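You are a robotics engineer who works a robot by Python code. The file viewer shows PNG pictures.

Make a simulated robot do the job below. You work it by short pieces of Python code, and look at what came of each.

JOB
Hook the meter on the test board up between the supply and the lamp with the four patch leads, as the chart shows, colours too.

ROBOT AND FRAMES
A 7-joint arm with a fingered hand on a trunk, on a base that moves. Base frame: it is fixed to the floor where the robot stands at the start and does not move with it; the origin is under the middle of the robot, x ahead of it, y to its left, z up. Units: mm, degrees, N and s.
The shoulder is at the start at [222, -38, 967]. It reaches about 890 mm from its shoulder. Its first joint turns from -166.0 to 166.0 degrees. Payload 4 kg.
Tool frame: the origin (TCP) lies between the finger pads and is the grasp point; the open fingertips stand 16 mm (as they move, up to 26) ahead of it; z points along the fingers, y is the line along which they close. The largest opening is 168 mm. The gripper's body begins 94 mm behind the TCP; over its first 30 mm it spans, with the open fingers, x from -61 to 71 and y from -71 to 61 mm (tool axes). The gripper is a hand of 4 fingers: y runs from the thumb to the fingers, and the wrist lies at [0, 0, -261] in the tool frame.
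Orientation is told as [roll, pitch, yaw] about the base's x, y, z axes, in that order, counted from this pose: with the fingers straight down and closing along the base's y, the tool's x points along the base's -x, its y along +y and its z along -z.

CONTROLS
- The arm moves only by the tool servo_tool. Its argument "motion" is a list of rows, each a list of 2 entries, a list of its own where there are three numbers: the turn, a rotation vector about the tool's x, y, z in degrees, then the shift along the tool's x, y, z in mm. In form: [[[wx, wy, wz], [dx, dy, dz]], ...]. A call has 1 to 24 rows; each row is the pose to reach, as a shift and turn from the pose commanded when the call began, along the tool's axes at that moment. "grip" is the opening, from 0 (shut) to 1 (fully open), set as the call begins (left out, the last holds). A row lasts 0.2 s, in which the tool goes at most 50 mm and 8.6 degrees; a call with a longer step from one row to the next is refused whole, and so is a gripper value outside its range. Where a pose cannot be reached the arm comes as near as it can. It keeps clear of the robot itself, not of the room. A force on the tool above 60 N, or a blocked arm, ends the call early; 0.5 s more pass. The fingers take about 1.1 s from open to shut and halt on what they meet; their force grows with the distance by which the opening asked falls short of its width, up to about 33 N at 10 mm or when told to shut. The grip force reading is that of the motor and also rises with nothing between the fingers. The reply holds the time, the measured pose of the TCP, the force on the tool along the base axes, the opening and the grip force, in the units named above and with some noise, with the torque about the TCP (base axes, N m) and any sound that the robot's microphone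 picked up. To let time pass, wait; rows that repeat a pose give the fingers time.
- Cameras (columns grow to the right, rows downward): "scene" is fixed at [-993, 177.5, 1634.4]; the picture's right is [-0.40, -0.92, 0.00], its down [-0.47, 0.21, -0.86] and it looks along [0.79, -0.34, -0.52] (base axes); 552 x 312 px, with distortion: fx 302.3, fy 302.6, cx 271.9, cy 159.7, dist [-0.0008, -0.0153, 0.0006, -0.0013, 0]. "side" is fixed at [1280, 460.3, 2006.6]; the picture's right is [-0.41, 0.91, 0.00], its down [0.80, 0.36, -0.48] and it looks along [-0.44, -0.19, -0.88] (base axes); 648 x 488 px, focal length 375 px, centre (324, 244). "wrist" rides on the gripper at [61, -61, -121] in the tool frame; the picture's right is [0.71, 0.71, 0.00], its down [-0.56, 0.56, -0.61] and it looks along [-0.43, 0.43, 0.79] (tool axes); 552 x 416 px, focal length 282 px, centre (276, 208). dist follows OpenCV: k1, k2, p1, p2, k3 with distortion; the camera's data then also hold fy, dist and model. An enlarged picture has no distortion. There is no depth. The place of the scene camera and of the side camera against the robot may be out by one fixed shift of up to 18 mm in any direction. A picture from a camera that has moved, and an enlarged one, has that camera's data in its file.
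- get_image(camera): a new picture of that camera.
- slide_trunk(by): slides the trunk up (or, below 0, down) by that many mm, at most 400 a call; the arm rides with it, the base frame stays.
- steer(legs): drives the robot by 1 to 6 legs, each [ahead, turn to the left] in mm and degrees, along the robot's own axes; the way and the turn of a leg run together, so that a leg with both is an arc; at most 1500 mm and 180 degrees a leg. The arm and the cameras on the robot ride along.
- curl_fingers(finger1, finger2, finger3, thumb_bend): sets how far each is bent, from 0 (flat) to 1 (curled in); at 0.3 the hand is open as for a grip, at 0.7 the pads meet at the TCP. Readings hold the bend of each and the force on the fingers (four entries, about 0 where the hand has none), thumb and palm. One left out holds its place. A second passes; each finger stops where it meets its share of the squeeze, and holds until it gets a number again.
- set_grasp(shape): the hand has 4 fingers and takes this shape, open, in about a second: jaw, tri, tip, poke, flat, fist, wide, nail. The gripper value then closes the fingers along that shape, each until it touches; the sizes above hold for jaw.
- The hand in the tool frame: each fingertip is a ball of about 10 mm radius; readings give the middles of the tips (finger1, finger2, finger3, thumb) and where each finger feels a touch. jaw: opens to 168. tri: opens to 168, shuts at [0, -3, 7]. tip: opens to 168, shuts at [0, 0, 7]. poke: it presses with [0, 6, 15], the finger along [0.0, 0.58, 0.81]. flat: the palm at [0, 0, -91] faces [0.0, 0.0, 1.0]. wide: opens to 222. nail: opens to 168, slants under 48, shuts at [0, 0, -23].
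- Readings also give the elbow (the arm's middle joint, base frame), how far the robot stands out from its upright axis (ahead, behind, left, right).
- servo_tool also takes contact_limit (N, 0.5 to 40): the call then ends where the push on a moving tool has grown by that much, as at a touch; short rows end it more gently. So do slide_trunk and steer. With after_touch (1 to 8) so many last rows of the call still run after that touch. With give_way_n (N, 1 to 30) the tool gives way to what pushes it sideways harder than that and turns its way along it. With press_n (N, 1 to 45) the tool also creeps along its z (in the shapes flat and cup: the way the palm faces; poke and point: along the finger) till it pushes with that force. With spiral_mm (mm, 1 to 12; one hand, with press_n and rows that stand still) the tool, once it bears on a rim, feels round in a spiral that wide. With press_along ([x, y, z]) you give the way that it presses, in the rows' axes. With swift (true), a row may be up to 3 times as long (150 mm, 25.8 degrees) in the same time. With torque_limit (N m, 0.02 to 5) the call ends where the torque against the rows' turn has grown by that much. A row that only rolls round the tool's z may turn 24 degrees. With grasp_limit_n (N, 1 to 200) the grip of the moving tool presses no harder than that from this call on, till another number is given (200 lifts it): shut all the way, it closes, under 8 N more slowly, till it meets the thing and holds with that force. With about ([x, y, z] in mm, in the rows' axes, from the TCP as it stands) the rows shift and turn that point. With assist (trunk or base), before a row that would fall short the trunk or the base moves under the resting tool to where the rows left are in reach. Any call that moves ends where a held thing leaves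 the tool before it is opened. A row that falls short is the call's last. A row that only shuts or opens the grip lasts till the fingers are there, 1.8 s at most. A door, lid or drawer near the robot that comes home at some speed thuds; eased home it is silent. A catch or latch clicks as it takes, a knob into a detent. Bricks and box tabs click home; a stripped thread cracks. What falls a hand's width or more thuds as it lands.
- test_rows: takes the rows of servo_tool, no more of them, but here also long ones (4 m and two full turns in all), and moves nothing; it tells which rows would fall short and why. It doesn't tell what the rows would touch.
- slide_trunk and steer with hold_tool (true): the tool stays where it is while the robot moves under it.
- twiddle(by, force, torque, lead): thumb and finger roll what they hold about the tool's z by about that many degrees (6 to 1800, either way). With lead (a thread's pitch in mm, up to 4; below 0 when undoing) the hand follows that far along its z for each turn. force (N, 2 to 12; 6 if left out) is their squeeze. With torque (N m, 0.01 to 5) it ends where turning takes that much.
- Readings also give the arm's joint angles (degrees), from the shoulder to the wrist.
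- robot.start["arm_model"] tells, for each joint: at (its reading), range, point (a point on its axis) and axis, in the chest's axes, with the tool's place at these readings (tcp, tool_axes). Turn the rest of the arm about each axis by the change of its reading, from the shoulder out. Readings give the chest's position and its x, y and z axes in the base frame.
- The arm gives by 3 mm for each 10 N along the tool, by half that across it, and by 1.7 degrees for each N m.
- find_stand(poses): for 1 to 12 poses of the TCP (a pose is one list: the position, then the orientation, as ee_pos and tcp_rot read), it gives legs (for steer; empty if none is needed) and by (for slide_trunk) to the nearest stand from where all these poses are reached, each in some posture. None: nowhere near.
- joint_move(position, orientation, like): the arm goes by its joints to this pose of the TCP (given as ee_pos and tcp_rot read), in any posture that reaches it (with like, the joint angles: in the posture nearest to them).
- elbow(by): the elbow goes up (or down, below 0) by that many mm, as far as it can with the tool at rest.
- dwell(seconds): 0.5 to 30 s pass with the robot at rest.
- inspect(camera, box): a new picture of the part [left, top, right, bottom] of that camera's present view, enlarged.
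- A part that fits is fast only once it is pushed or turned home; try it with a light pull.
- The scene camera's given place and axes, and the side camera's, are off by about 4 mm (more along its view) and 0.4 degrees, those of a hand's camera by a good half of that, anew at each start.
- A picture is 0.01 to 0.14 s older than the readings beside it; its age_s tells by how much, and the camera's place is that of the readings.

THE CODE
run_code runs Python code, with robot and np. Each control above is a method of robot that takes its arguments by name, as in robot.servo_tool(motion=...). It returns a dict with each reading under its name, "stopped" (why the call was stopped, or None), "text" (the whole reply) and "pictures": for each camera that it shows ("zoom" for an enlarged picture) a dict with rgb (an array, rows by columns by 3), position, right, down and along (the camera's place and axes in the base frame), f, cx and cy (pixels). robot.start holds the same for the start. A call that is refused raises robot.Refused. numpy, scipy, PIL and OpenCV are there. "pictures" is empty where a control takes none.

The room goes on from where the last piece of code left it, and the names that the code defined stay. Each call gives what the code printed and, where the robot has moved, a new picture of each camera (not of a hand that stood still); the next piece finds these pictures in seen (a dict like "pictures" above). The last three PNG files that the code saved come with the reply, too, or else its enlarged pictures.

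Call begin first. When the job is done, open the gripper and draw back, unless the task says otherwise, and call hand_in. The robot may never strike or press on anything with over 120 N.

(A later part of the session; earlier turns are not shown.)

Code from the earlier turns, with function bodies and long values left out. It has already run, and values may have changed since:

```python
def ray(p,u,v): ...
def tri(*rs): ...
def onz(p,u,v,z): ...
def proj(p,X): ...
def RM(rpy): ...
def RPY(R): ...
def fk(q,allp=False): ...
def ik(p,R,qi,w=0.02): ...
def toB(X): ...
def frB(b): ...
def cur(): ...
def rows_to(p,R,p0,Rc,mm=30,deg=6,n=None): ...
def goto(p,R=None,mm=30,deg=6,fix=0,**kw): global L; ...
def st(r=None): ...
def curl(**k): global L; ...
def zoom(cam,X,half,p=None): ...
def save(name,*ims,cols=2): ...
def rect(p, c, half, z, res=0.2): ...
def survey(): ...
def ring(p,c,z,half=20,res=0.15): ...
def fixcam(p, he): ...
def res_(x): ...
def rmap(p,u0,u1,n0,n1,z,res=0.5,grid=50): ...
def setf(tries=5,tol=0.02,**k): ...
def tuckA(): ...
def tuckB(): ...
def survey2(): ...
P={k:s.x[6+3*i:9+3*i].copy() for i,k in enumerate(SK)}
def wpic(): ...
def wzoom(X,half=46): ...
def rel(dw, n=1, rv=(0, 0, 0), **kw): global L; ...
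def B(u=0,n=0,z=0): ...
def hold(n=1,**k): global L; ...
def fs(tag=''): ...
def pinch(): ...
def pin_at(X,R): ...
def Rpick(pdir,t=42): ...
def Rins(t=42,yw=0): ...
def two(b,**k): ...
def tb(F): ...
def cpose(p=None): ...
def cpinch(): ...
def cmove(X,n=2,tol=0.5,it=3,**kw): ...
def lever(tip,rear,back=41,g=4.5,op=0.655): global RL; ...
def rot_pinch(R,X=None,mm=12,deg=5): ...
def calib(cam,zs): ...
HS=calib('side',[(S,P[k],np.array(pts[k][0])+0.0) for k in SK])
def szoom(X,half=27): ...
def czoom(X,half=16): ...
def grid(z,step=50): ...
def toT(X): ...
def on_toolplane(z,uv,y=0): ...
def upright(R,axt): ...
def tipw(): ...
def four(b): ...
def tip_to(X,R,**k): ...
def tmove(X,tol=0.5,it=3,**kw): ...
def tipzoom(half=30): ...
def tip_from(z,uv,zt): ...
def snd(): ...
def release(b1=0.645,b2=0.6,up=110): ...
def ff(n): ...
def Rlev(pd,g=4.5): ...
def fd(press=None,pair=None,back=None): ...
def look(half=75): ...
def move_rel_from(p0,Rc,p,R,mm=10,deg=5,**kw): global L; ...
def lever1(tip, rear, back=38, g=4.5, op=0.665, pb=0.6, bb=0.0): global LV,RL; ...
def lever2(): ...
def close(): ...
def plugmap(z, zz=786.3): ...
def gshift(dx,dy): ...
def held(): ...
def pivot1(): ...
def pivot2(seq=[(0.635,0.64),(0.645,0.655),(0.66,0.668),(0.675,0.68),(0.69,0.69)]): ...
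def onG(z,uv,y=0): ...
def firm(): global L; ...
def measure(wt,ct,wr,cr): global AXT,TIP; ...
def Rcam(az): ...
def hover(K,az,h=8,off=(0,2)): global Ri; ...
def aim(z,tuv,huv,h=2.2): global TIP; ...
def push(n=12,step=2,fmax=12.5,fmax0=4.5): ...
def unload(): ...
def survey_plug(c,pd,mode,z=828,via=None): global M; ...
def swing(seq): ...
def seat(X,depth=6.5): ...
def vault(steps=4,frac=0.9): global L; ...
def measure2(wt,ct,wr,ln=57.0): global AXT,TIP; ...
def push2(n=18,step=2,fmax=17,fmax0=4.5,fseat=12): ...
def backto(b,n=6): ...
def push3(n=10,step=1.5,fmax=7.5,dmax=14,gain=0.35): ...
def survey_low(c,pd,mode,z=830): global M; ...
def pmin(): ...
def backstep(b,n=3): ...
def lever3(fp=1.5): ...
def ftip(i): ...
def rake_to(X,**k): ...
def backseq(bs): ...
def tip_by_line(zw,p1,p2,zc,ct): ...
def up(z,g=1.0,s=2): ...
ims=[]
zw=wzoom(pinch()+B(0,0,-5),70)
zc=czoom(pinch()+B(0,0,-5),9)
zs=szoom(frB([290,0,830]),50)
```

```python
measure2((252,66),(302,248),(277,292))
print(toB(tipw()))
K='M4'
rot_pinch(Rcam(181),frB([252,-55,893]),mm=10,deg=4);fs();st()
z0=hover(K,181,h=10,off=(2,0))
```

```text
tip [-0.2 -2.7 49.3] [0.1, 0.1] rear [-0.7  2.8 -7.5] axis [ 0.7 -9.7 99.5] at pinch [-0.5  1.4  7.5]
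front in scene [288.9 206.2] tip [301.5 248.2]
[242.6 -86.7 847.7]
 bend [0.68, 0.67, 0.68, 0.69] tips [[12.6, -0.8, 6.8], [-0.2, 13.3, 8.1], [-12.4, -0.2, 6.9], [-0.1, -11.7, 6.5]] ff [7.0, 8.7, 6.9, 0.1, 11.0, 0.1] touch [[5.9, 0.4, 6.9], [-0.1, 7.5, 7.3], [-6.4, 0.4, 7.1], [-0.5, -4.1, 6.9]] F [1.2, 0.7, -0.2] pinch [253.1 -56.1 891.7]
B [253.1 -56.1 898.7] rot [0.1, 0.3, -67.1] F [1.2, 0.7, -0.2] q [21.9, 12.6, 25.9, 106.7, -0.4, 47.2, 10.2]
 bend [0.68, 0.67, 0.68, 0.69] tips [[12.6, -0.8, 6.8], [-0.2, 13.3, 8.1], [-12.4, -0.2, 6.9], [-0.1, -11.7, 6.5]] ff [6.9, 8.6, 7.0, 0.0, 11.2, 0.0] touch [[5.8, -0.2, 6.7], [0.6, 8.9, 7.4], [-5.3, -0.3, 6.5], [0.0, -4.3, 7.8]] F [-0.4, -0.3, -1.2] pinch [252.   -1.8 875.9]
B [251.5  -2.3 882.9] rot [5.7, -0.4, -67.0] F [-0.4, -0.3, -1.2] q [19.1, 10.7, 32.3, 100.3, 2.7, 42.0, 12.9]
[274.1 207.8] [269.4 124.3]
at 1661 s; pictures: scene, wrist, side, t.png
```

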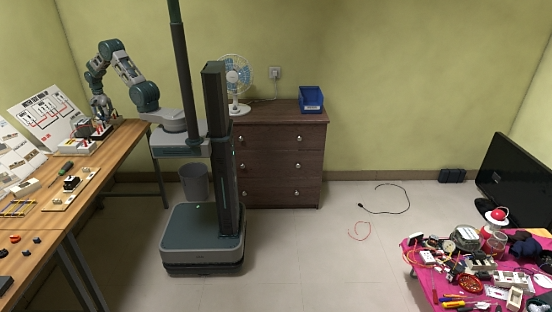

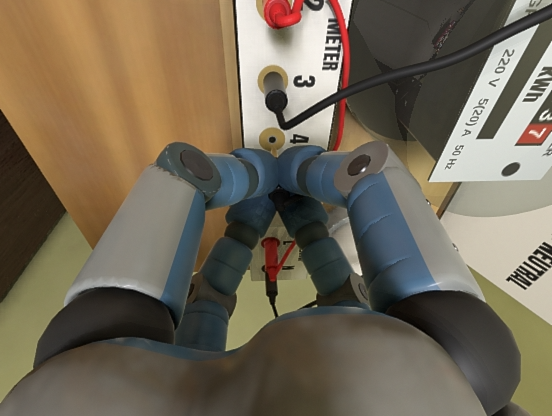

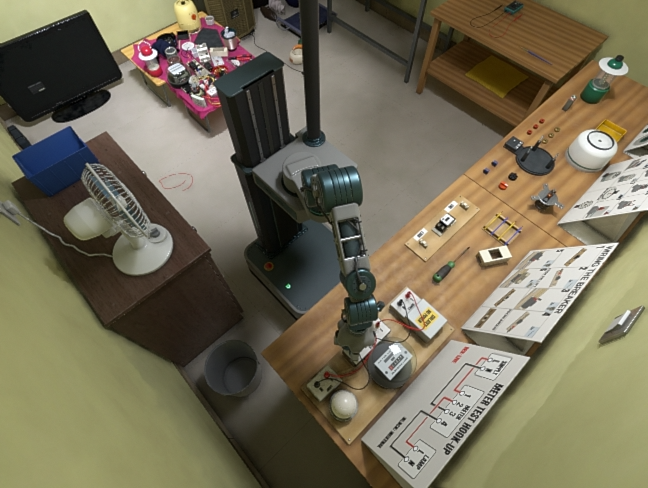

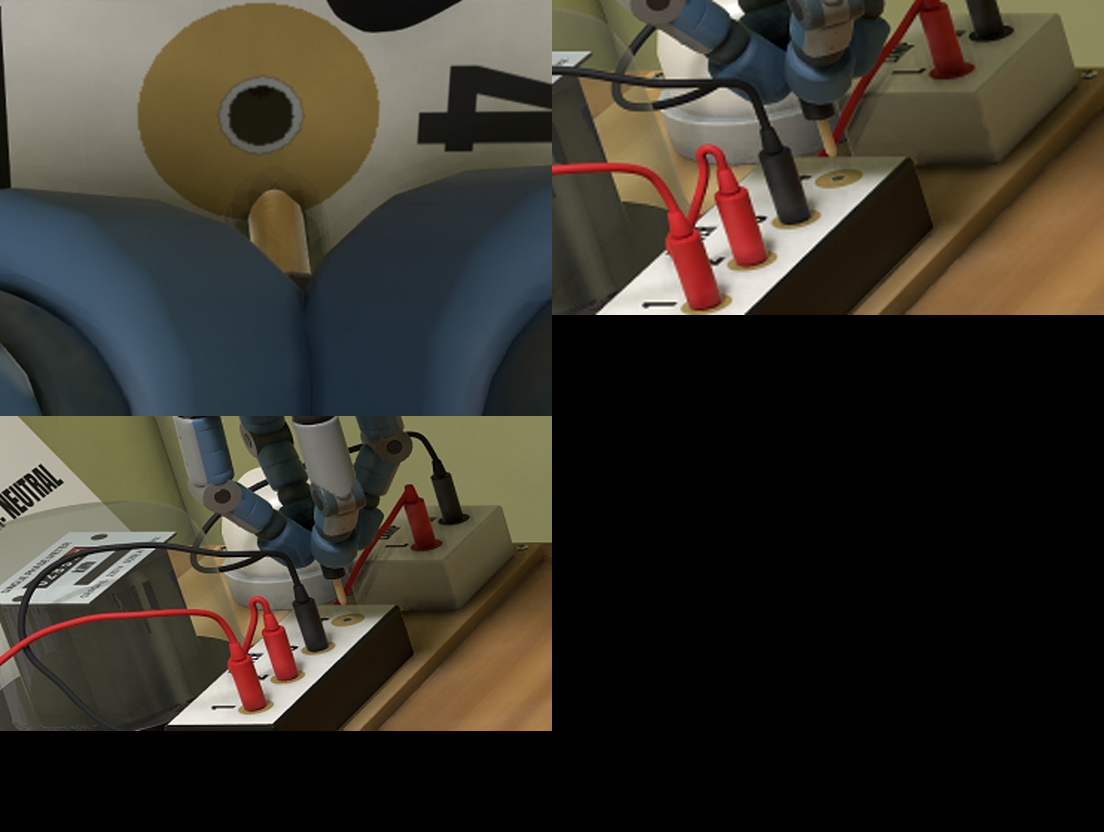

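```python
z0=aim(z0,(275,205),(261,115));fs()
```

```text
move [-2.3 -0.5 -6.9]
h 2.891464905393832 tip [274.9 209.9] foot [272.5 189.2]
 bend [0.68, 0.67, 0.68, 0.69] tips [[12.6, -0.8, 6.8], [-0.2, 13.3, 8.1], [-12.4, -0.2, 6.9], [-0.1, -11.7, 6.5]] ff [6.9, 8.6, 6.9, 0.1, 11.1, 0.1] touch [[6.1, 0.1, 7.5], [0.3, 6.6, 8.0], [-6.4, -0.8, 7.4], [-0.5, -4.0, 6.8]] F [0.0, -0.3, 0.4] pinch [249.4  -1.  868.7]
at 1662 s; pictures: scene, wrist, side, t.png
```

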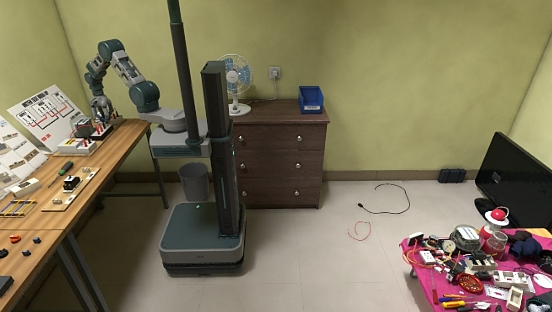

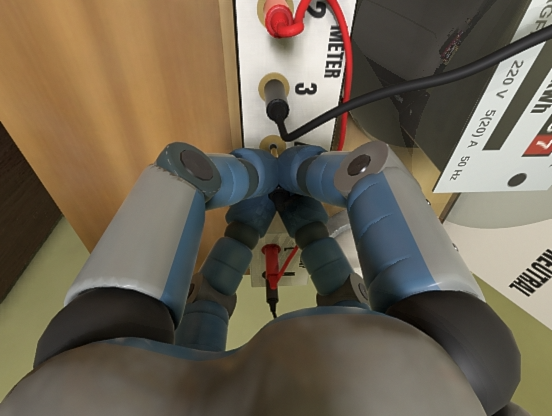

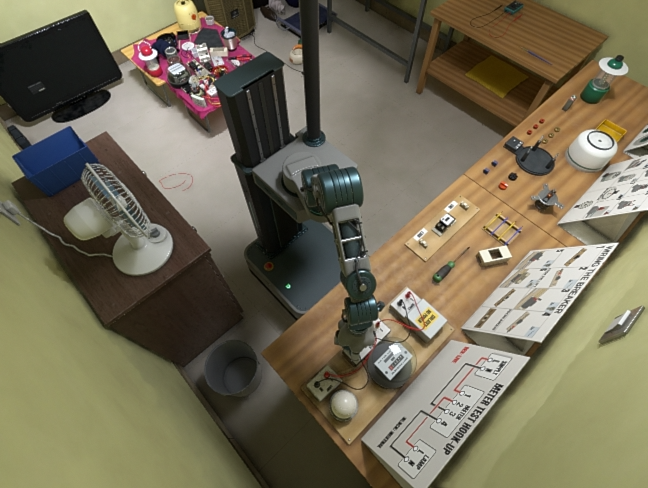

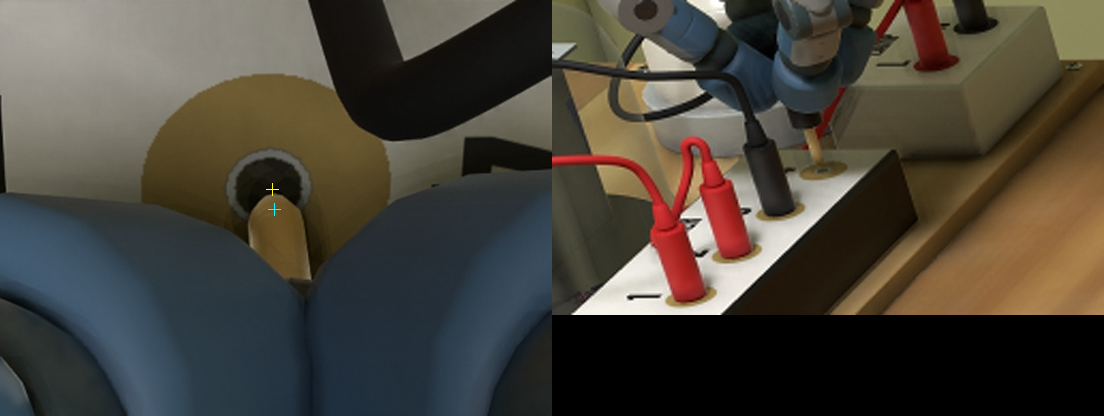

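```python
rel(B(0,-0.3,0),1)
ok=push2(22);print(ok);fs()
save('t',czoom(P[K]+B(0,0,15),8),wzoom(pinch(),70))
```

```text
0.1 [251.7  -1.2 824.5] [ 0.2 -0.2  0.1] [6.8, 8.5, 7.0, 0.0, 11.1, 0.0] []
0.9 [252.3  -1.4 823.7] [0.1 0.1 0.1] [7.0, 8.5, 7.0, 0.0, 11.1, 0.1] []
3.8 [250.9  -2.  820.8] [ 0.2 -0.1 -0.6] [6.8, 8.6, 7.0, 0.1, 11.1, 0.1] []
5.1 [252.7  -1.9 819.4] [ 0.  -0.2  0.8] [7.0, 8.5, 7.1, 0.1, 11.4, 0.0] []
6.7 [251.6  -2.5 817.9] [-0.5 -0.4  1.9] [2.9, 6.5, 3.5, 0.0, 4.6, 0.1] []
9.0 [252.   -2.  815.5] [-0.3 -0.5  2.2] [7.7, 8.6, 7.7, 0.0, 9.4, 0.0] []
9.8 [251.9  -1.9 814.8] [0.3 0.5 3. ] [8.8, 8.4, 8.8, 0.0, 9.8, 0.0] []
11.9 [252.   -3.1 812.7] [-0.1 -0.   3.3] [9.0, 8.4, 8.9, 0.0, 10.0, 0.1] []
12.7 [252.3  -2.1 811.8] [-0.1  0.1  6. ] [9.3, 8.7, 9.2, 0.1, 10.4, 0.0] []
14.1 [252.5  -2.4 810.5] [-0.1 -0.3  8.8] [9.5, 8.8, 9.7, 0.1, 10.9, 0.0] []
15.3 [251.7  -2.1 809.3] [-0.6 -0.6 10.6] [9.7, 9.0, 9.8, 0.0, 11.4, 0.0] []
15.5 [251.6  -2.  809. ] [-0.5 -0.5 10.8] [9.8, 8.9, 9.9, 0.0, 11.5, 0.0] []
17.5 [251.1  -2.2 807.1] [-0.8 -0.4  9. ] [9.6, 8.9, 9.7, 0.0, 11.3, 0.1] ['heard: snap']
17.4 [252.8  -2.6 807.2] [-0.3 -0.9  8.6] [9.5, 8.7, 9.6, 0.0, 11.2, 0.1] []
18.2 [251.6  -1.9 806.4] [-0.4 -0.7 10.7] [9.7, 9.0, 9.9, 0.1, 11.5, 0.1] []
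18.3 [251.4  -2.  806.3] [-0.6 -0.6 12.1] [9.5, 9.0, 9.7, 0.0, 11.4, 0.0] []
True
 bend [0.68, 0.67, 0.68, 0.7] tips [[13.3, 0.5, 8.2], [-0.1, 13.9, 8.8], [-11.9, 0.4, 7.1], [0.1, -10.8, 7.8]] ff [9.5, 9.0, 9.7, 0.0, 11.4, 0.0] touch [[6.0, -0.3, 8.3], [-0.7, 6.5, 7.6], [-5.9, 0.1, 7.8], [0.6, -4.4, 9.3]] F [-0.83, -0.35, 12.11] pinch [251.4  -1.2 848.6]
at 1682 s; pictures: scene, wrist, side, t.png
```

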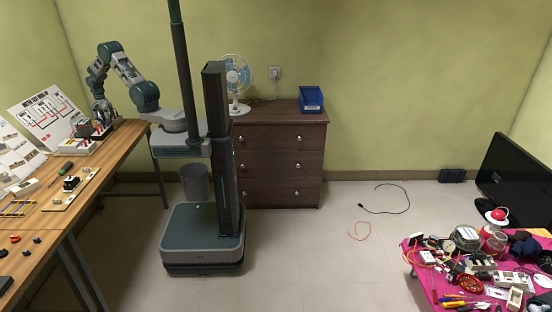

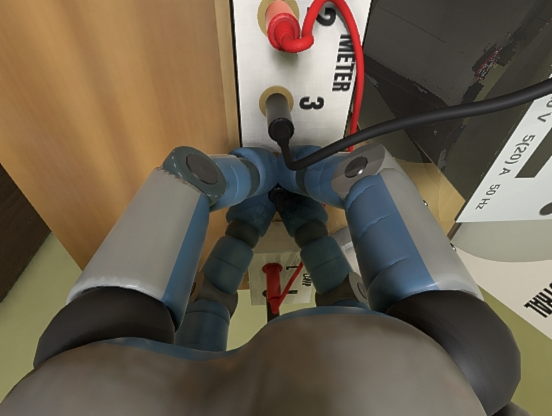

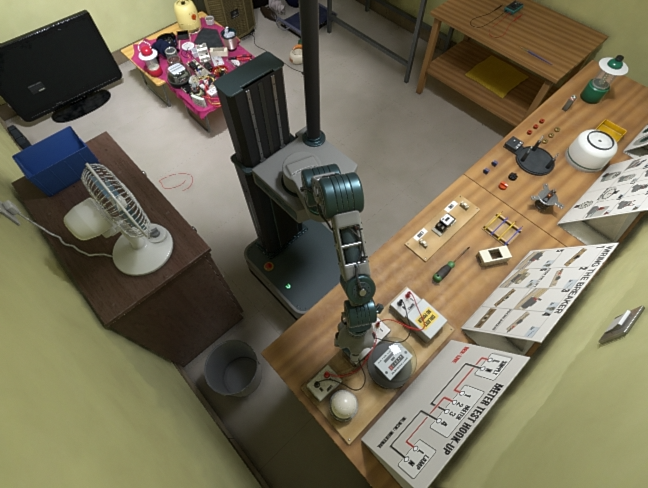

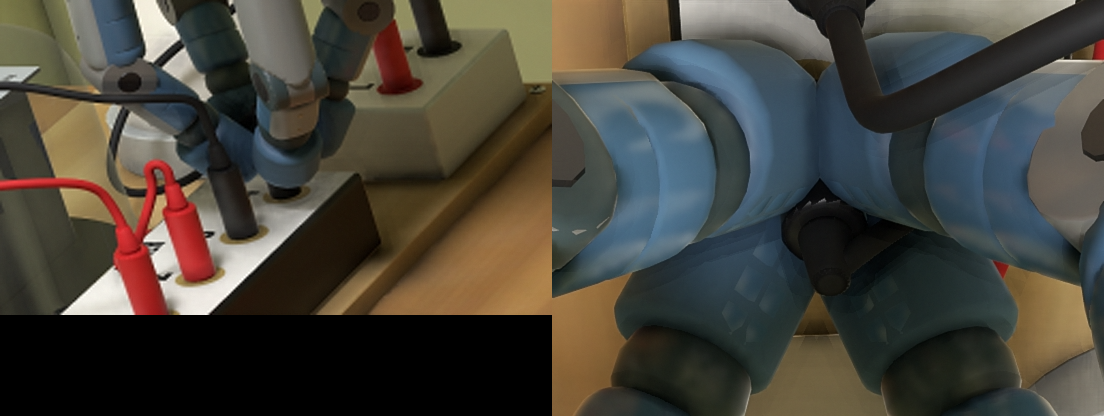

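```python
unload()
za=czoom(P[K]+B(0,0,15),8)
release(b1=0.645,b2=0.61,up=110)
save('t',za,czoom(P[K]+B(0,0,15),8),czoom(frB([200,0,850]),34),szoom(frB([290,0,830]),50))
```

```text
[251.3  -2.2 806.7] [-0.2  0.2  3. ] []
[251.3  -2.3 807.3] [0.2 0.2 0.5] []
[251.2  -2.3 807.4] [-0.3 -0.1 -1.9] []
open bend [0.64, 0.64, 0.64, 0.64] tips [[22.2, -0.1, 6.5], [0.3, 21.8, 7.1], [-22.1, 0.0, 7.2], [0.3, -21.9, 7.2]] ff [0.0, 0.0, 0.0, 0.0, 0.0, 0.1] touch None F [-0.33, -0.06, 0.12] pinch [249.8  -1.7 850.3]
 bend [0.64, 0.64, 0.64, 0.64] tips [[22.2, -0.1, 6.5], [0.3, 21.8, 7.1], [-22.1, 0.0, 7.2], [0.3, -21.9, 7.2]] ff [0.0, 0.0, 0.0, 0.0, 0.0, 0.0] touch None F [-0.3, 0.4, 0.1] pinch [252.1  -0.5 871.9]
 bend [0.61, 0.61, 0.61, 0.61] tips [[29.0, -0.2, 7.0], [0.1, 28.5, 7.0], [-28.5, -0.2, 6.2], [-0.2, -27.6, 7.2]] ff [0.0, 0.0, 0.1, 0.0, 0.1, 0.1] touch None F [0.2, 0.0, 0.8] pinch [250.5  -1.7 959.8]
at 1694 s; pictures: scene, wrist, side, t.png
```

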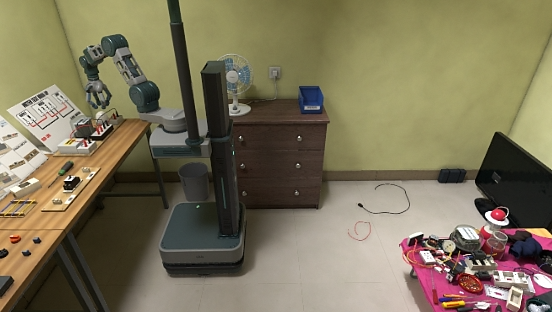

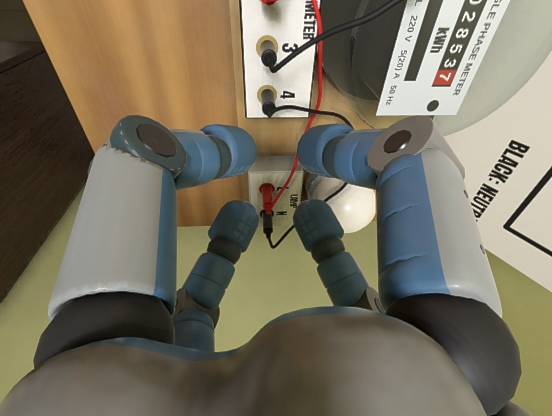

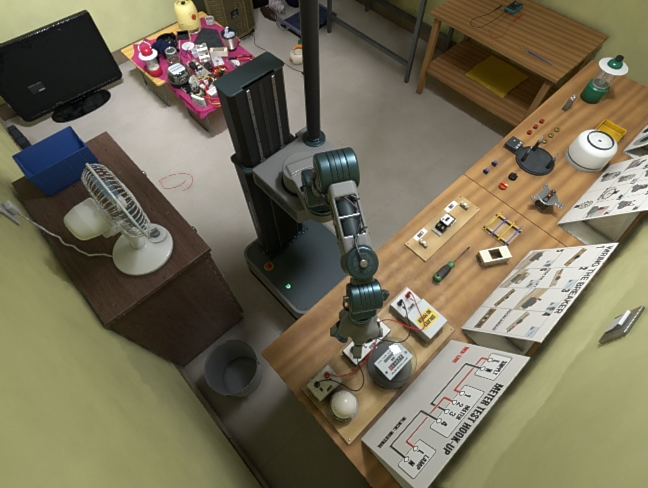

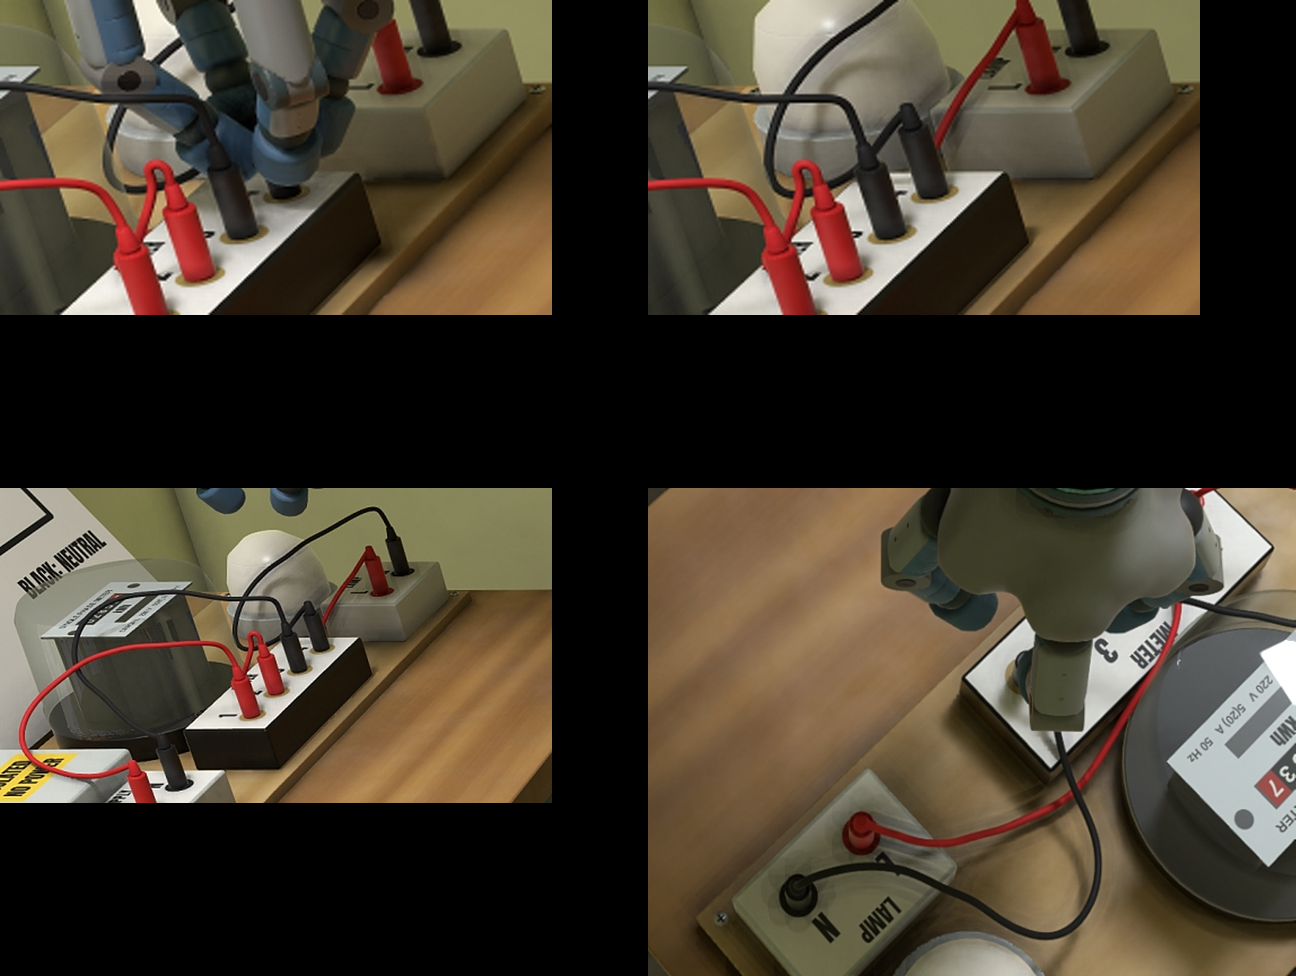

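```python
rel(B(0,0,50),4,contact_limit=8)
rot_pinch(Rcam(150),frB([260,-200,1010]),mm=25,deg=5);st()
L=robot.set_grasp(shape='jaw');hold(2,grip=1.0);fs()
L=robot.dwell(seconds=3)
a=szoom(frB([195,20,830]),75)
b=fixcam(robot.inspect(camera='side',box=[355,330,535,488])['pictures']['zoom'],HS)
save('t',a,b)
save('u',czoom(frB([10,0,840]),7),czoom(frB([160,0,840]),7),czoom(frB([235,0,840]),7),czoom(frB([380,0,840]),7))
```

```text
short by 2.5 0.3 clock: 1698.4
ee_pos: [923.1, 248.0, 1018.1]
tcp_rot: [-0.3, 0.0, -97.9]
wrist_force: [0.6, 0.0, -0.2]
ft_torque: [0.03, 0.0, 0.01]
finger_gap: 25.5
gripper_force: 0.1
shape: fingers
bend: [0.61, 0.61, 0.61, 0.61]
finger forces: [0.0, 0.0, 0.0, 0.0, 0.0, 0.0]
fingertips: [[29.0, -0.2, 7.0], [0.1, 28
B [ 258.1 -201.2 1018.1] rot [-0.3, 0.0, -97.9] F [0.6, 0.0, -0.2] q [25.0, 26.0, -6.9, 123.2, -0.3, 64.0, 24.7]
 bend [0.3, 0.3, 0.3, 0.29] tips [[94.3, 0.0, 6.8], [-0.4, 94.2, 6.0], [-94.9, 0.6, 7.1], [0.5, -93.3, 7.0]] ff [0.0, 0.0, 0.0, 0.0, 0.0, 0.0] touch None F [-0.35, 0.13, -0.12] pinch [ 258.1 -201.4 1011.3]
at 1703 s; pictures: scene, wrist, side, t.png, u.png
```

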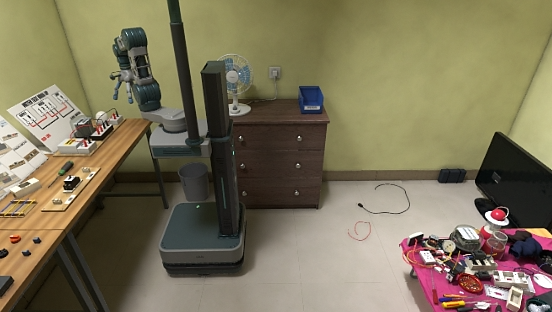

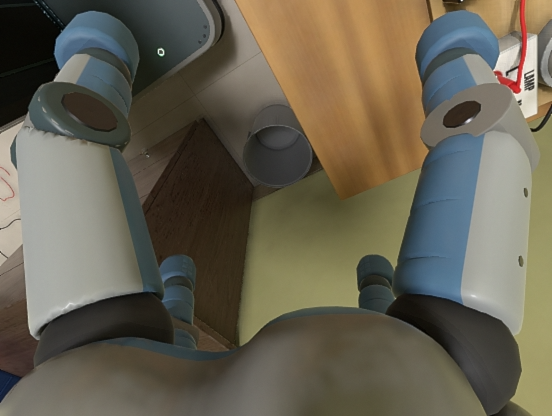

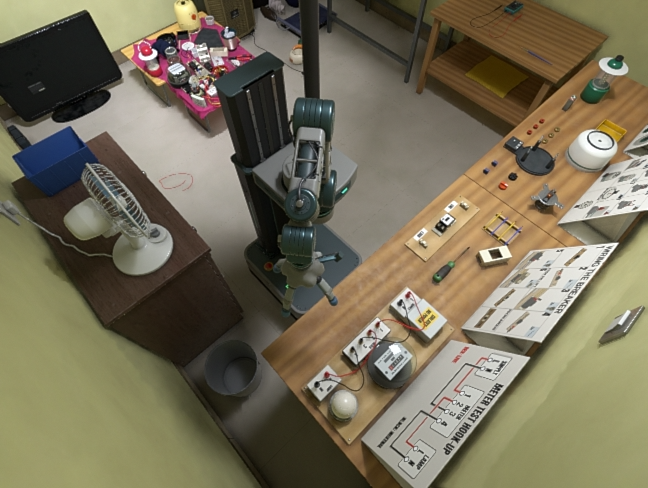

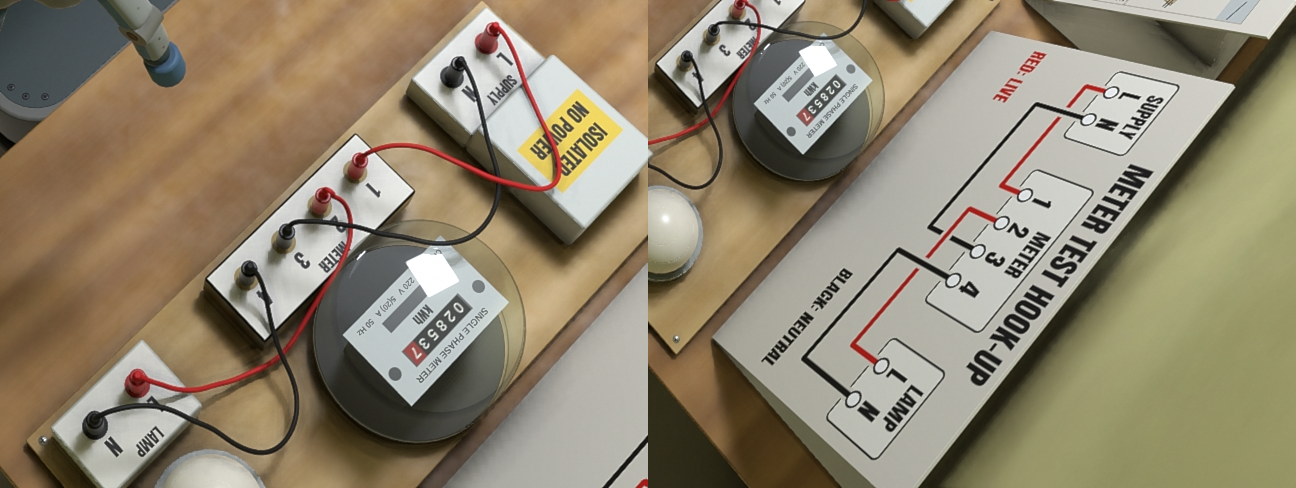

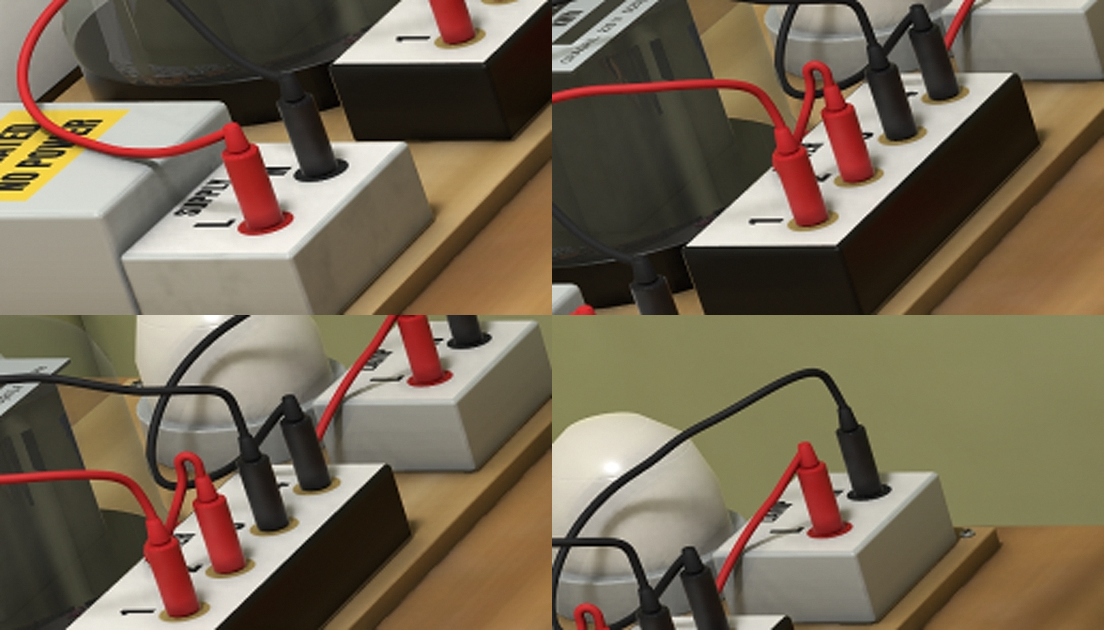

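```python
s0=robot.start['pictures']
n1=robot.get_image(camera='side')['pictures']['side'];n2=robot.get_image(camera='scene')['pictures']['scene']
save('t',s0['side'],n1,s0['scene'],n2)
```

```text
at 1703 s; pictures: t.png
```

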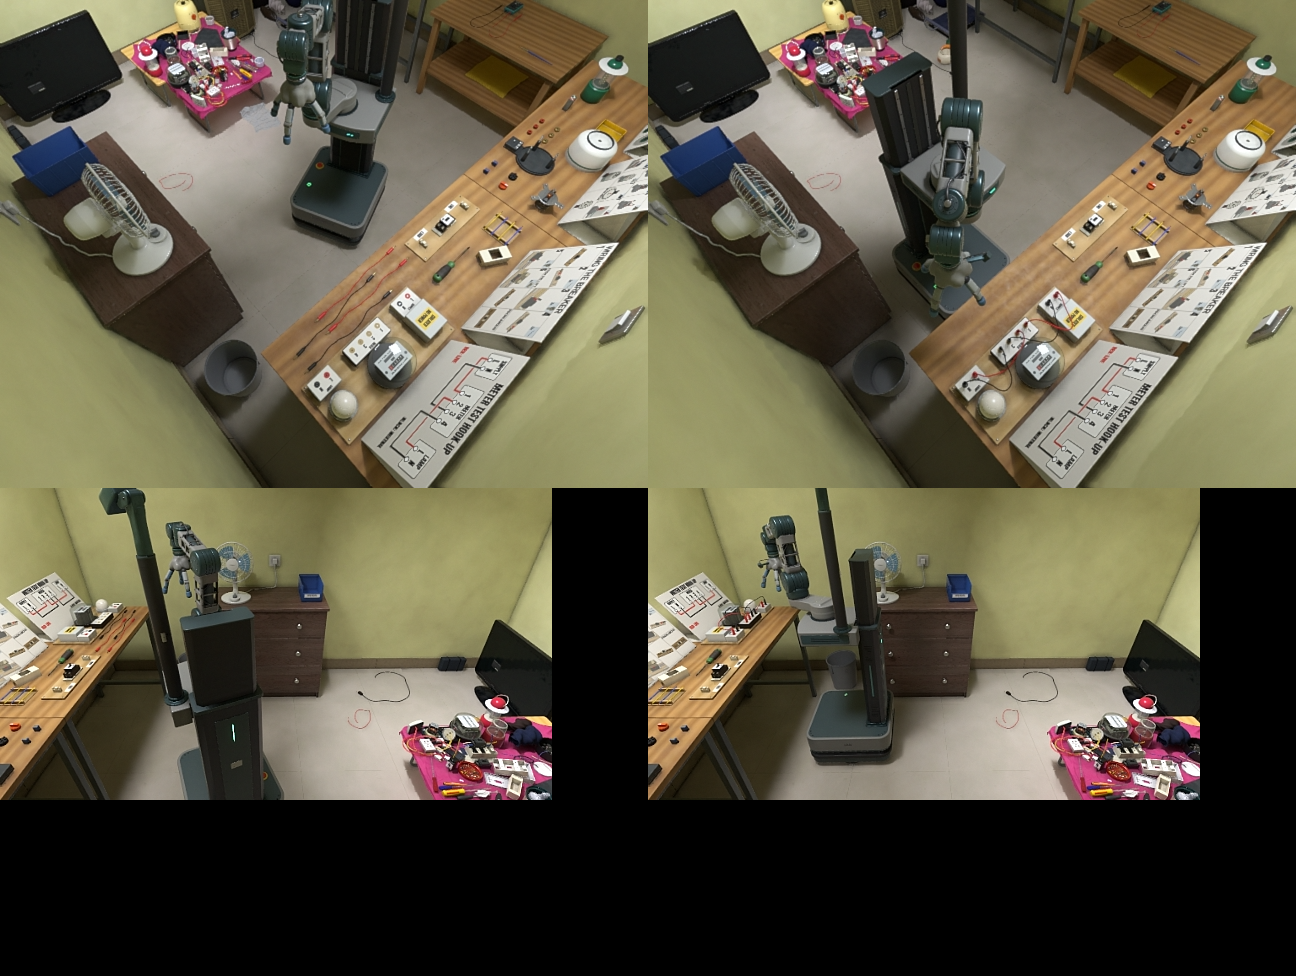

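Request:
hand_in()

```text
Handed in.
```

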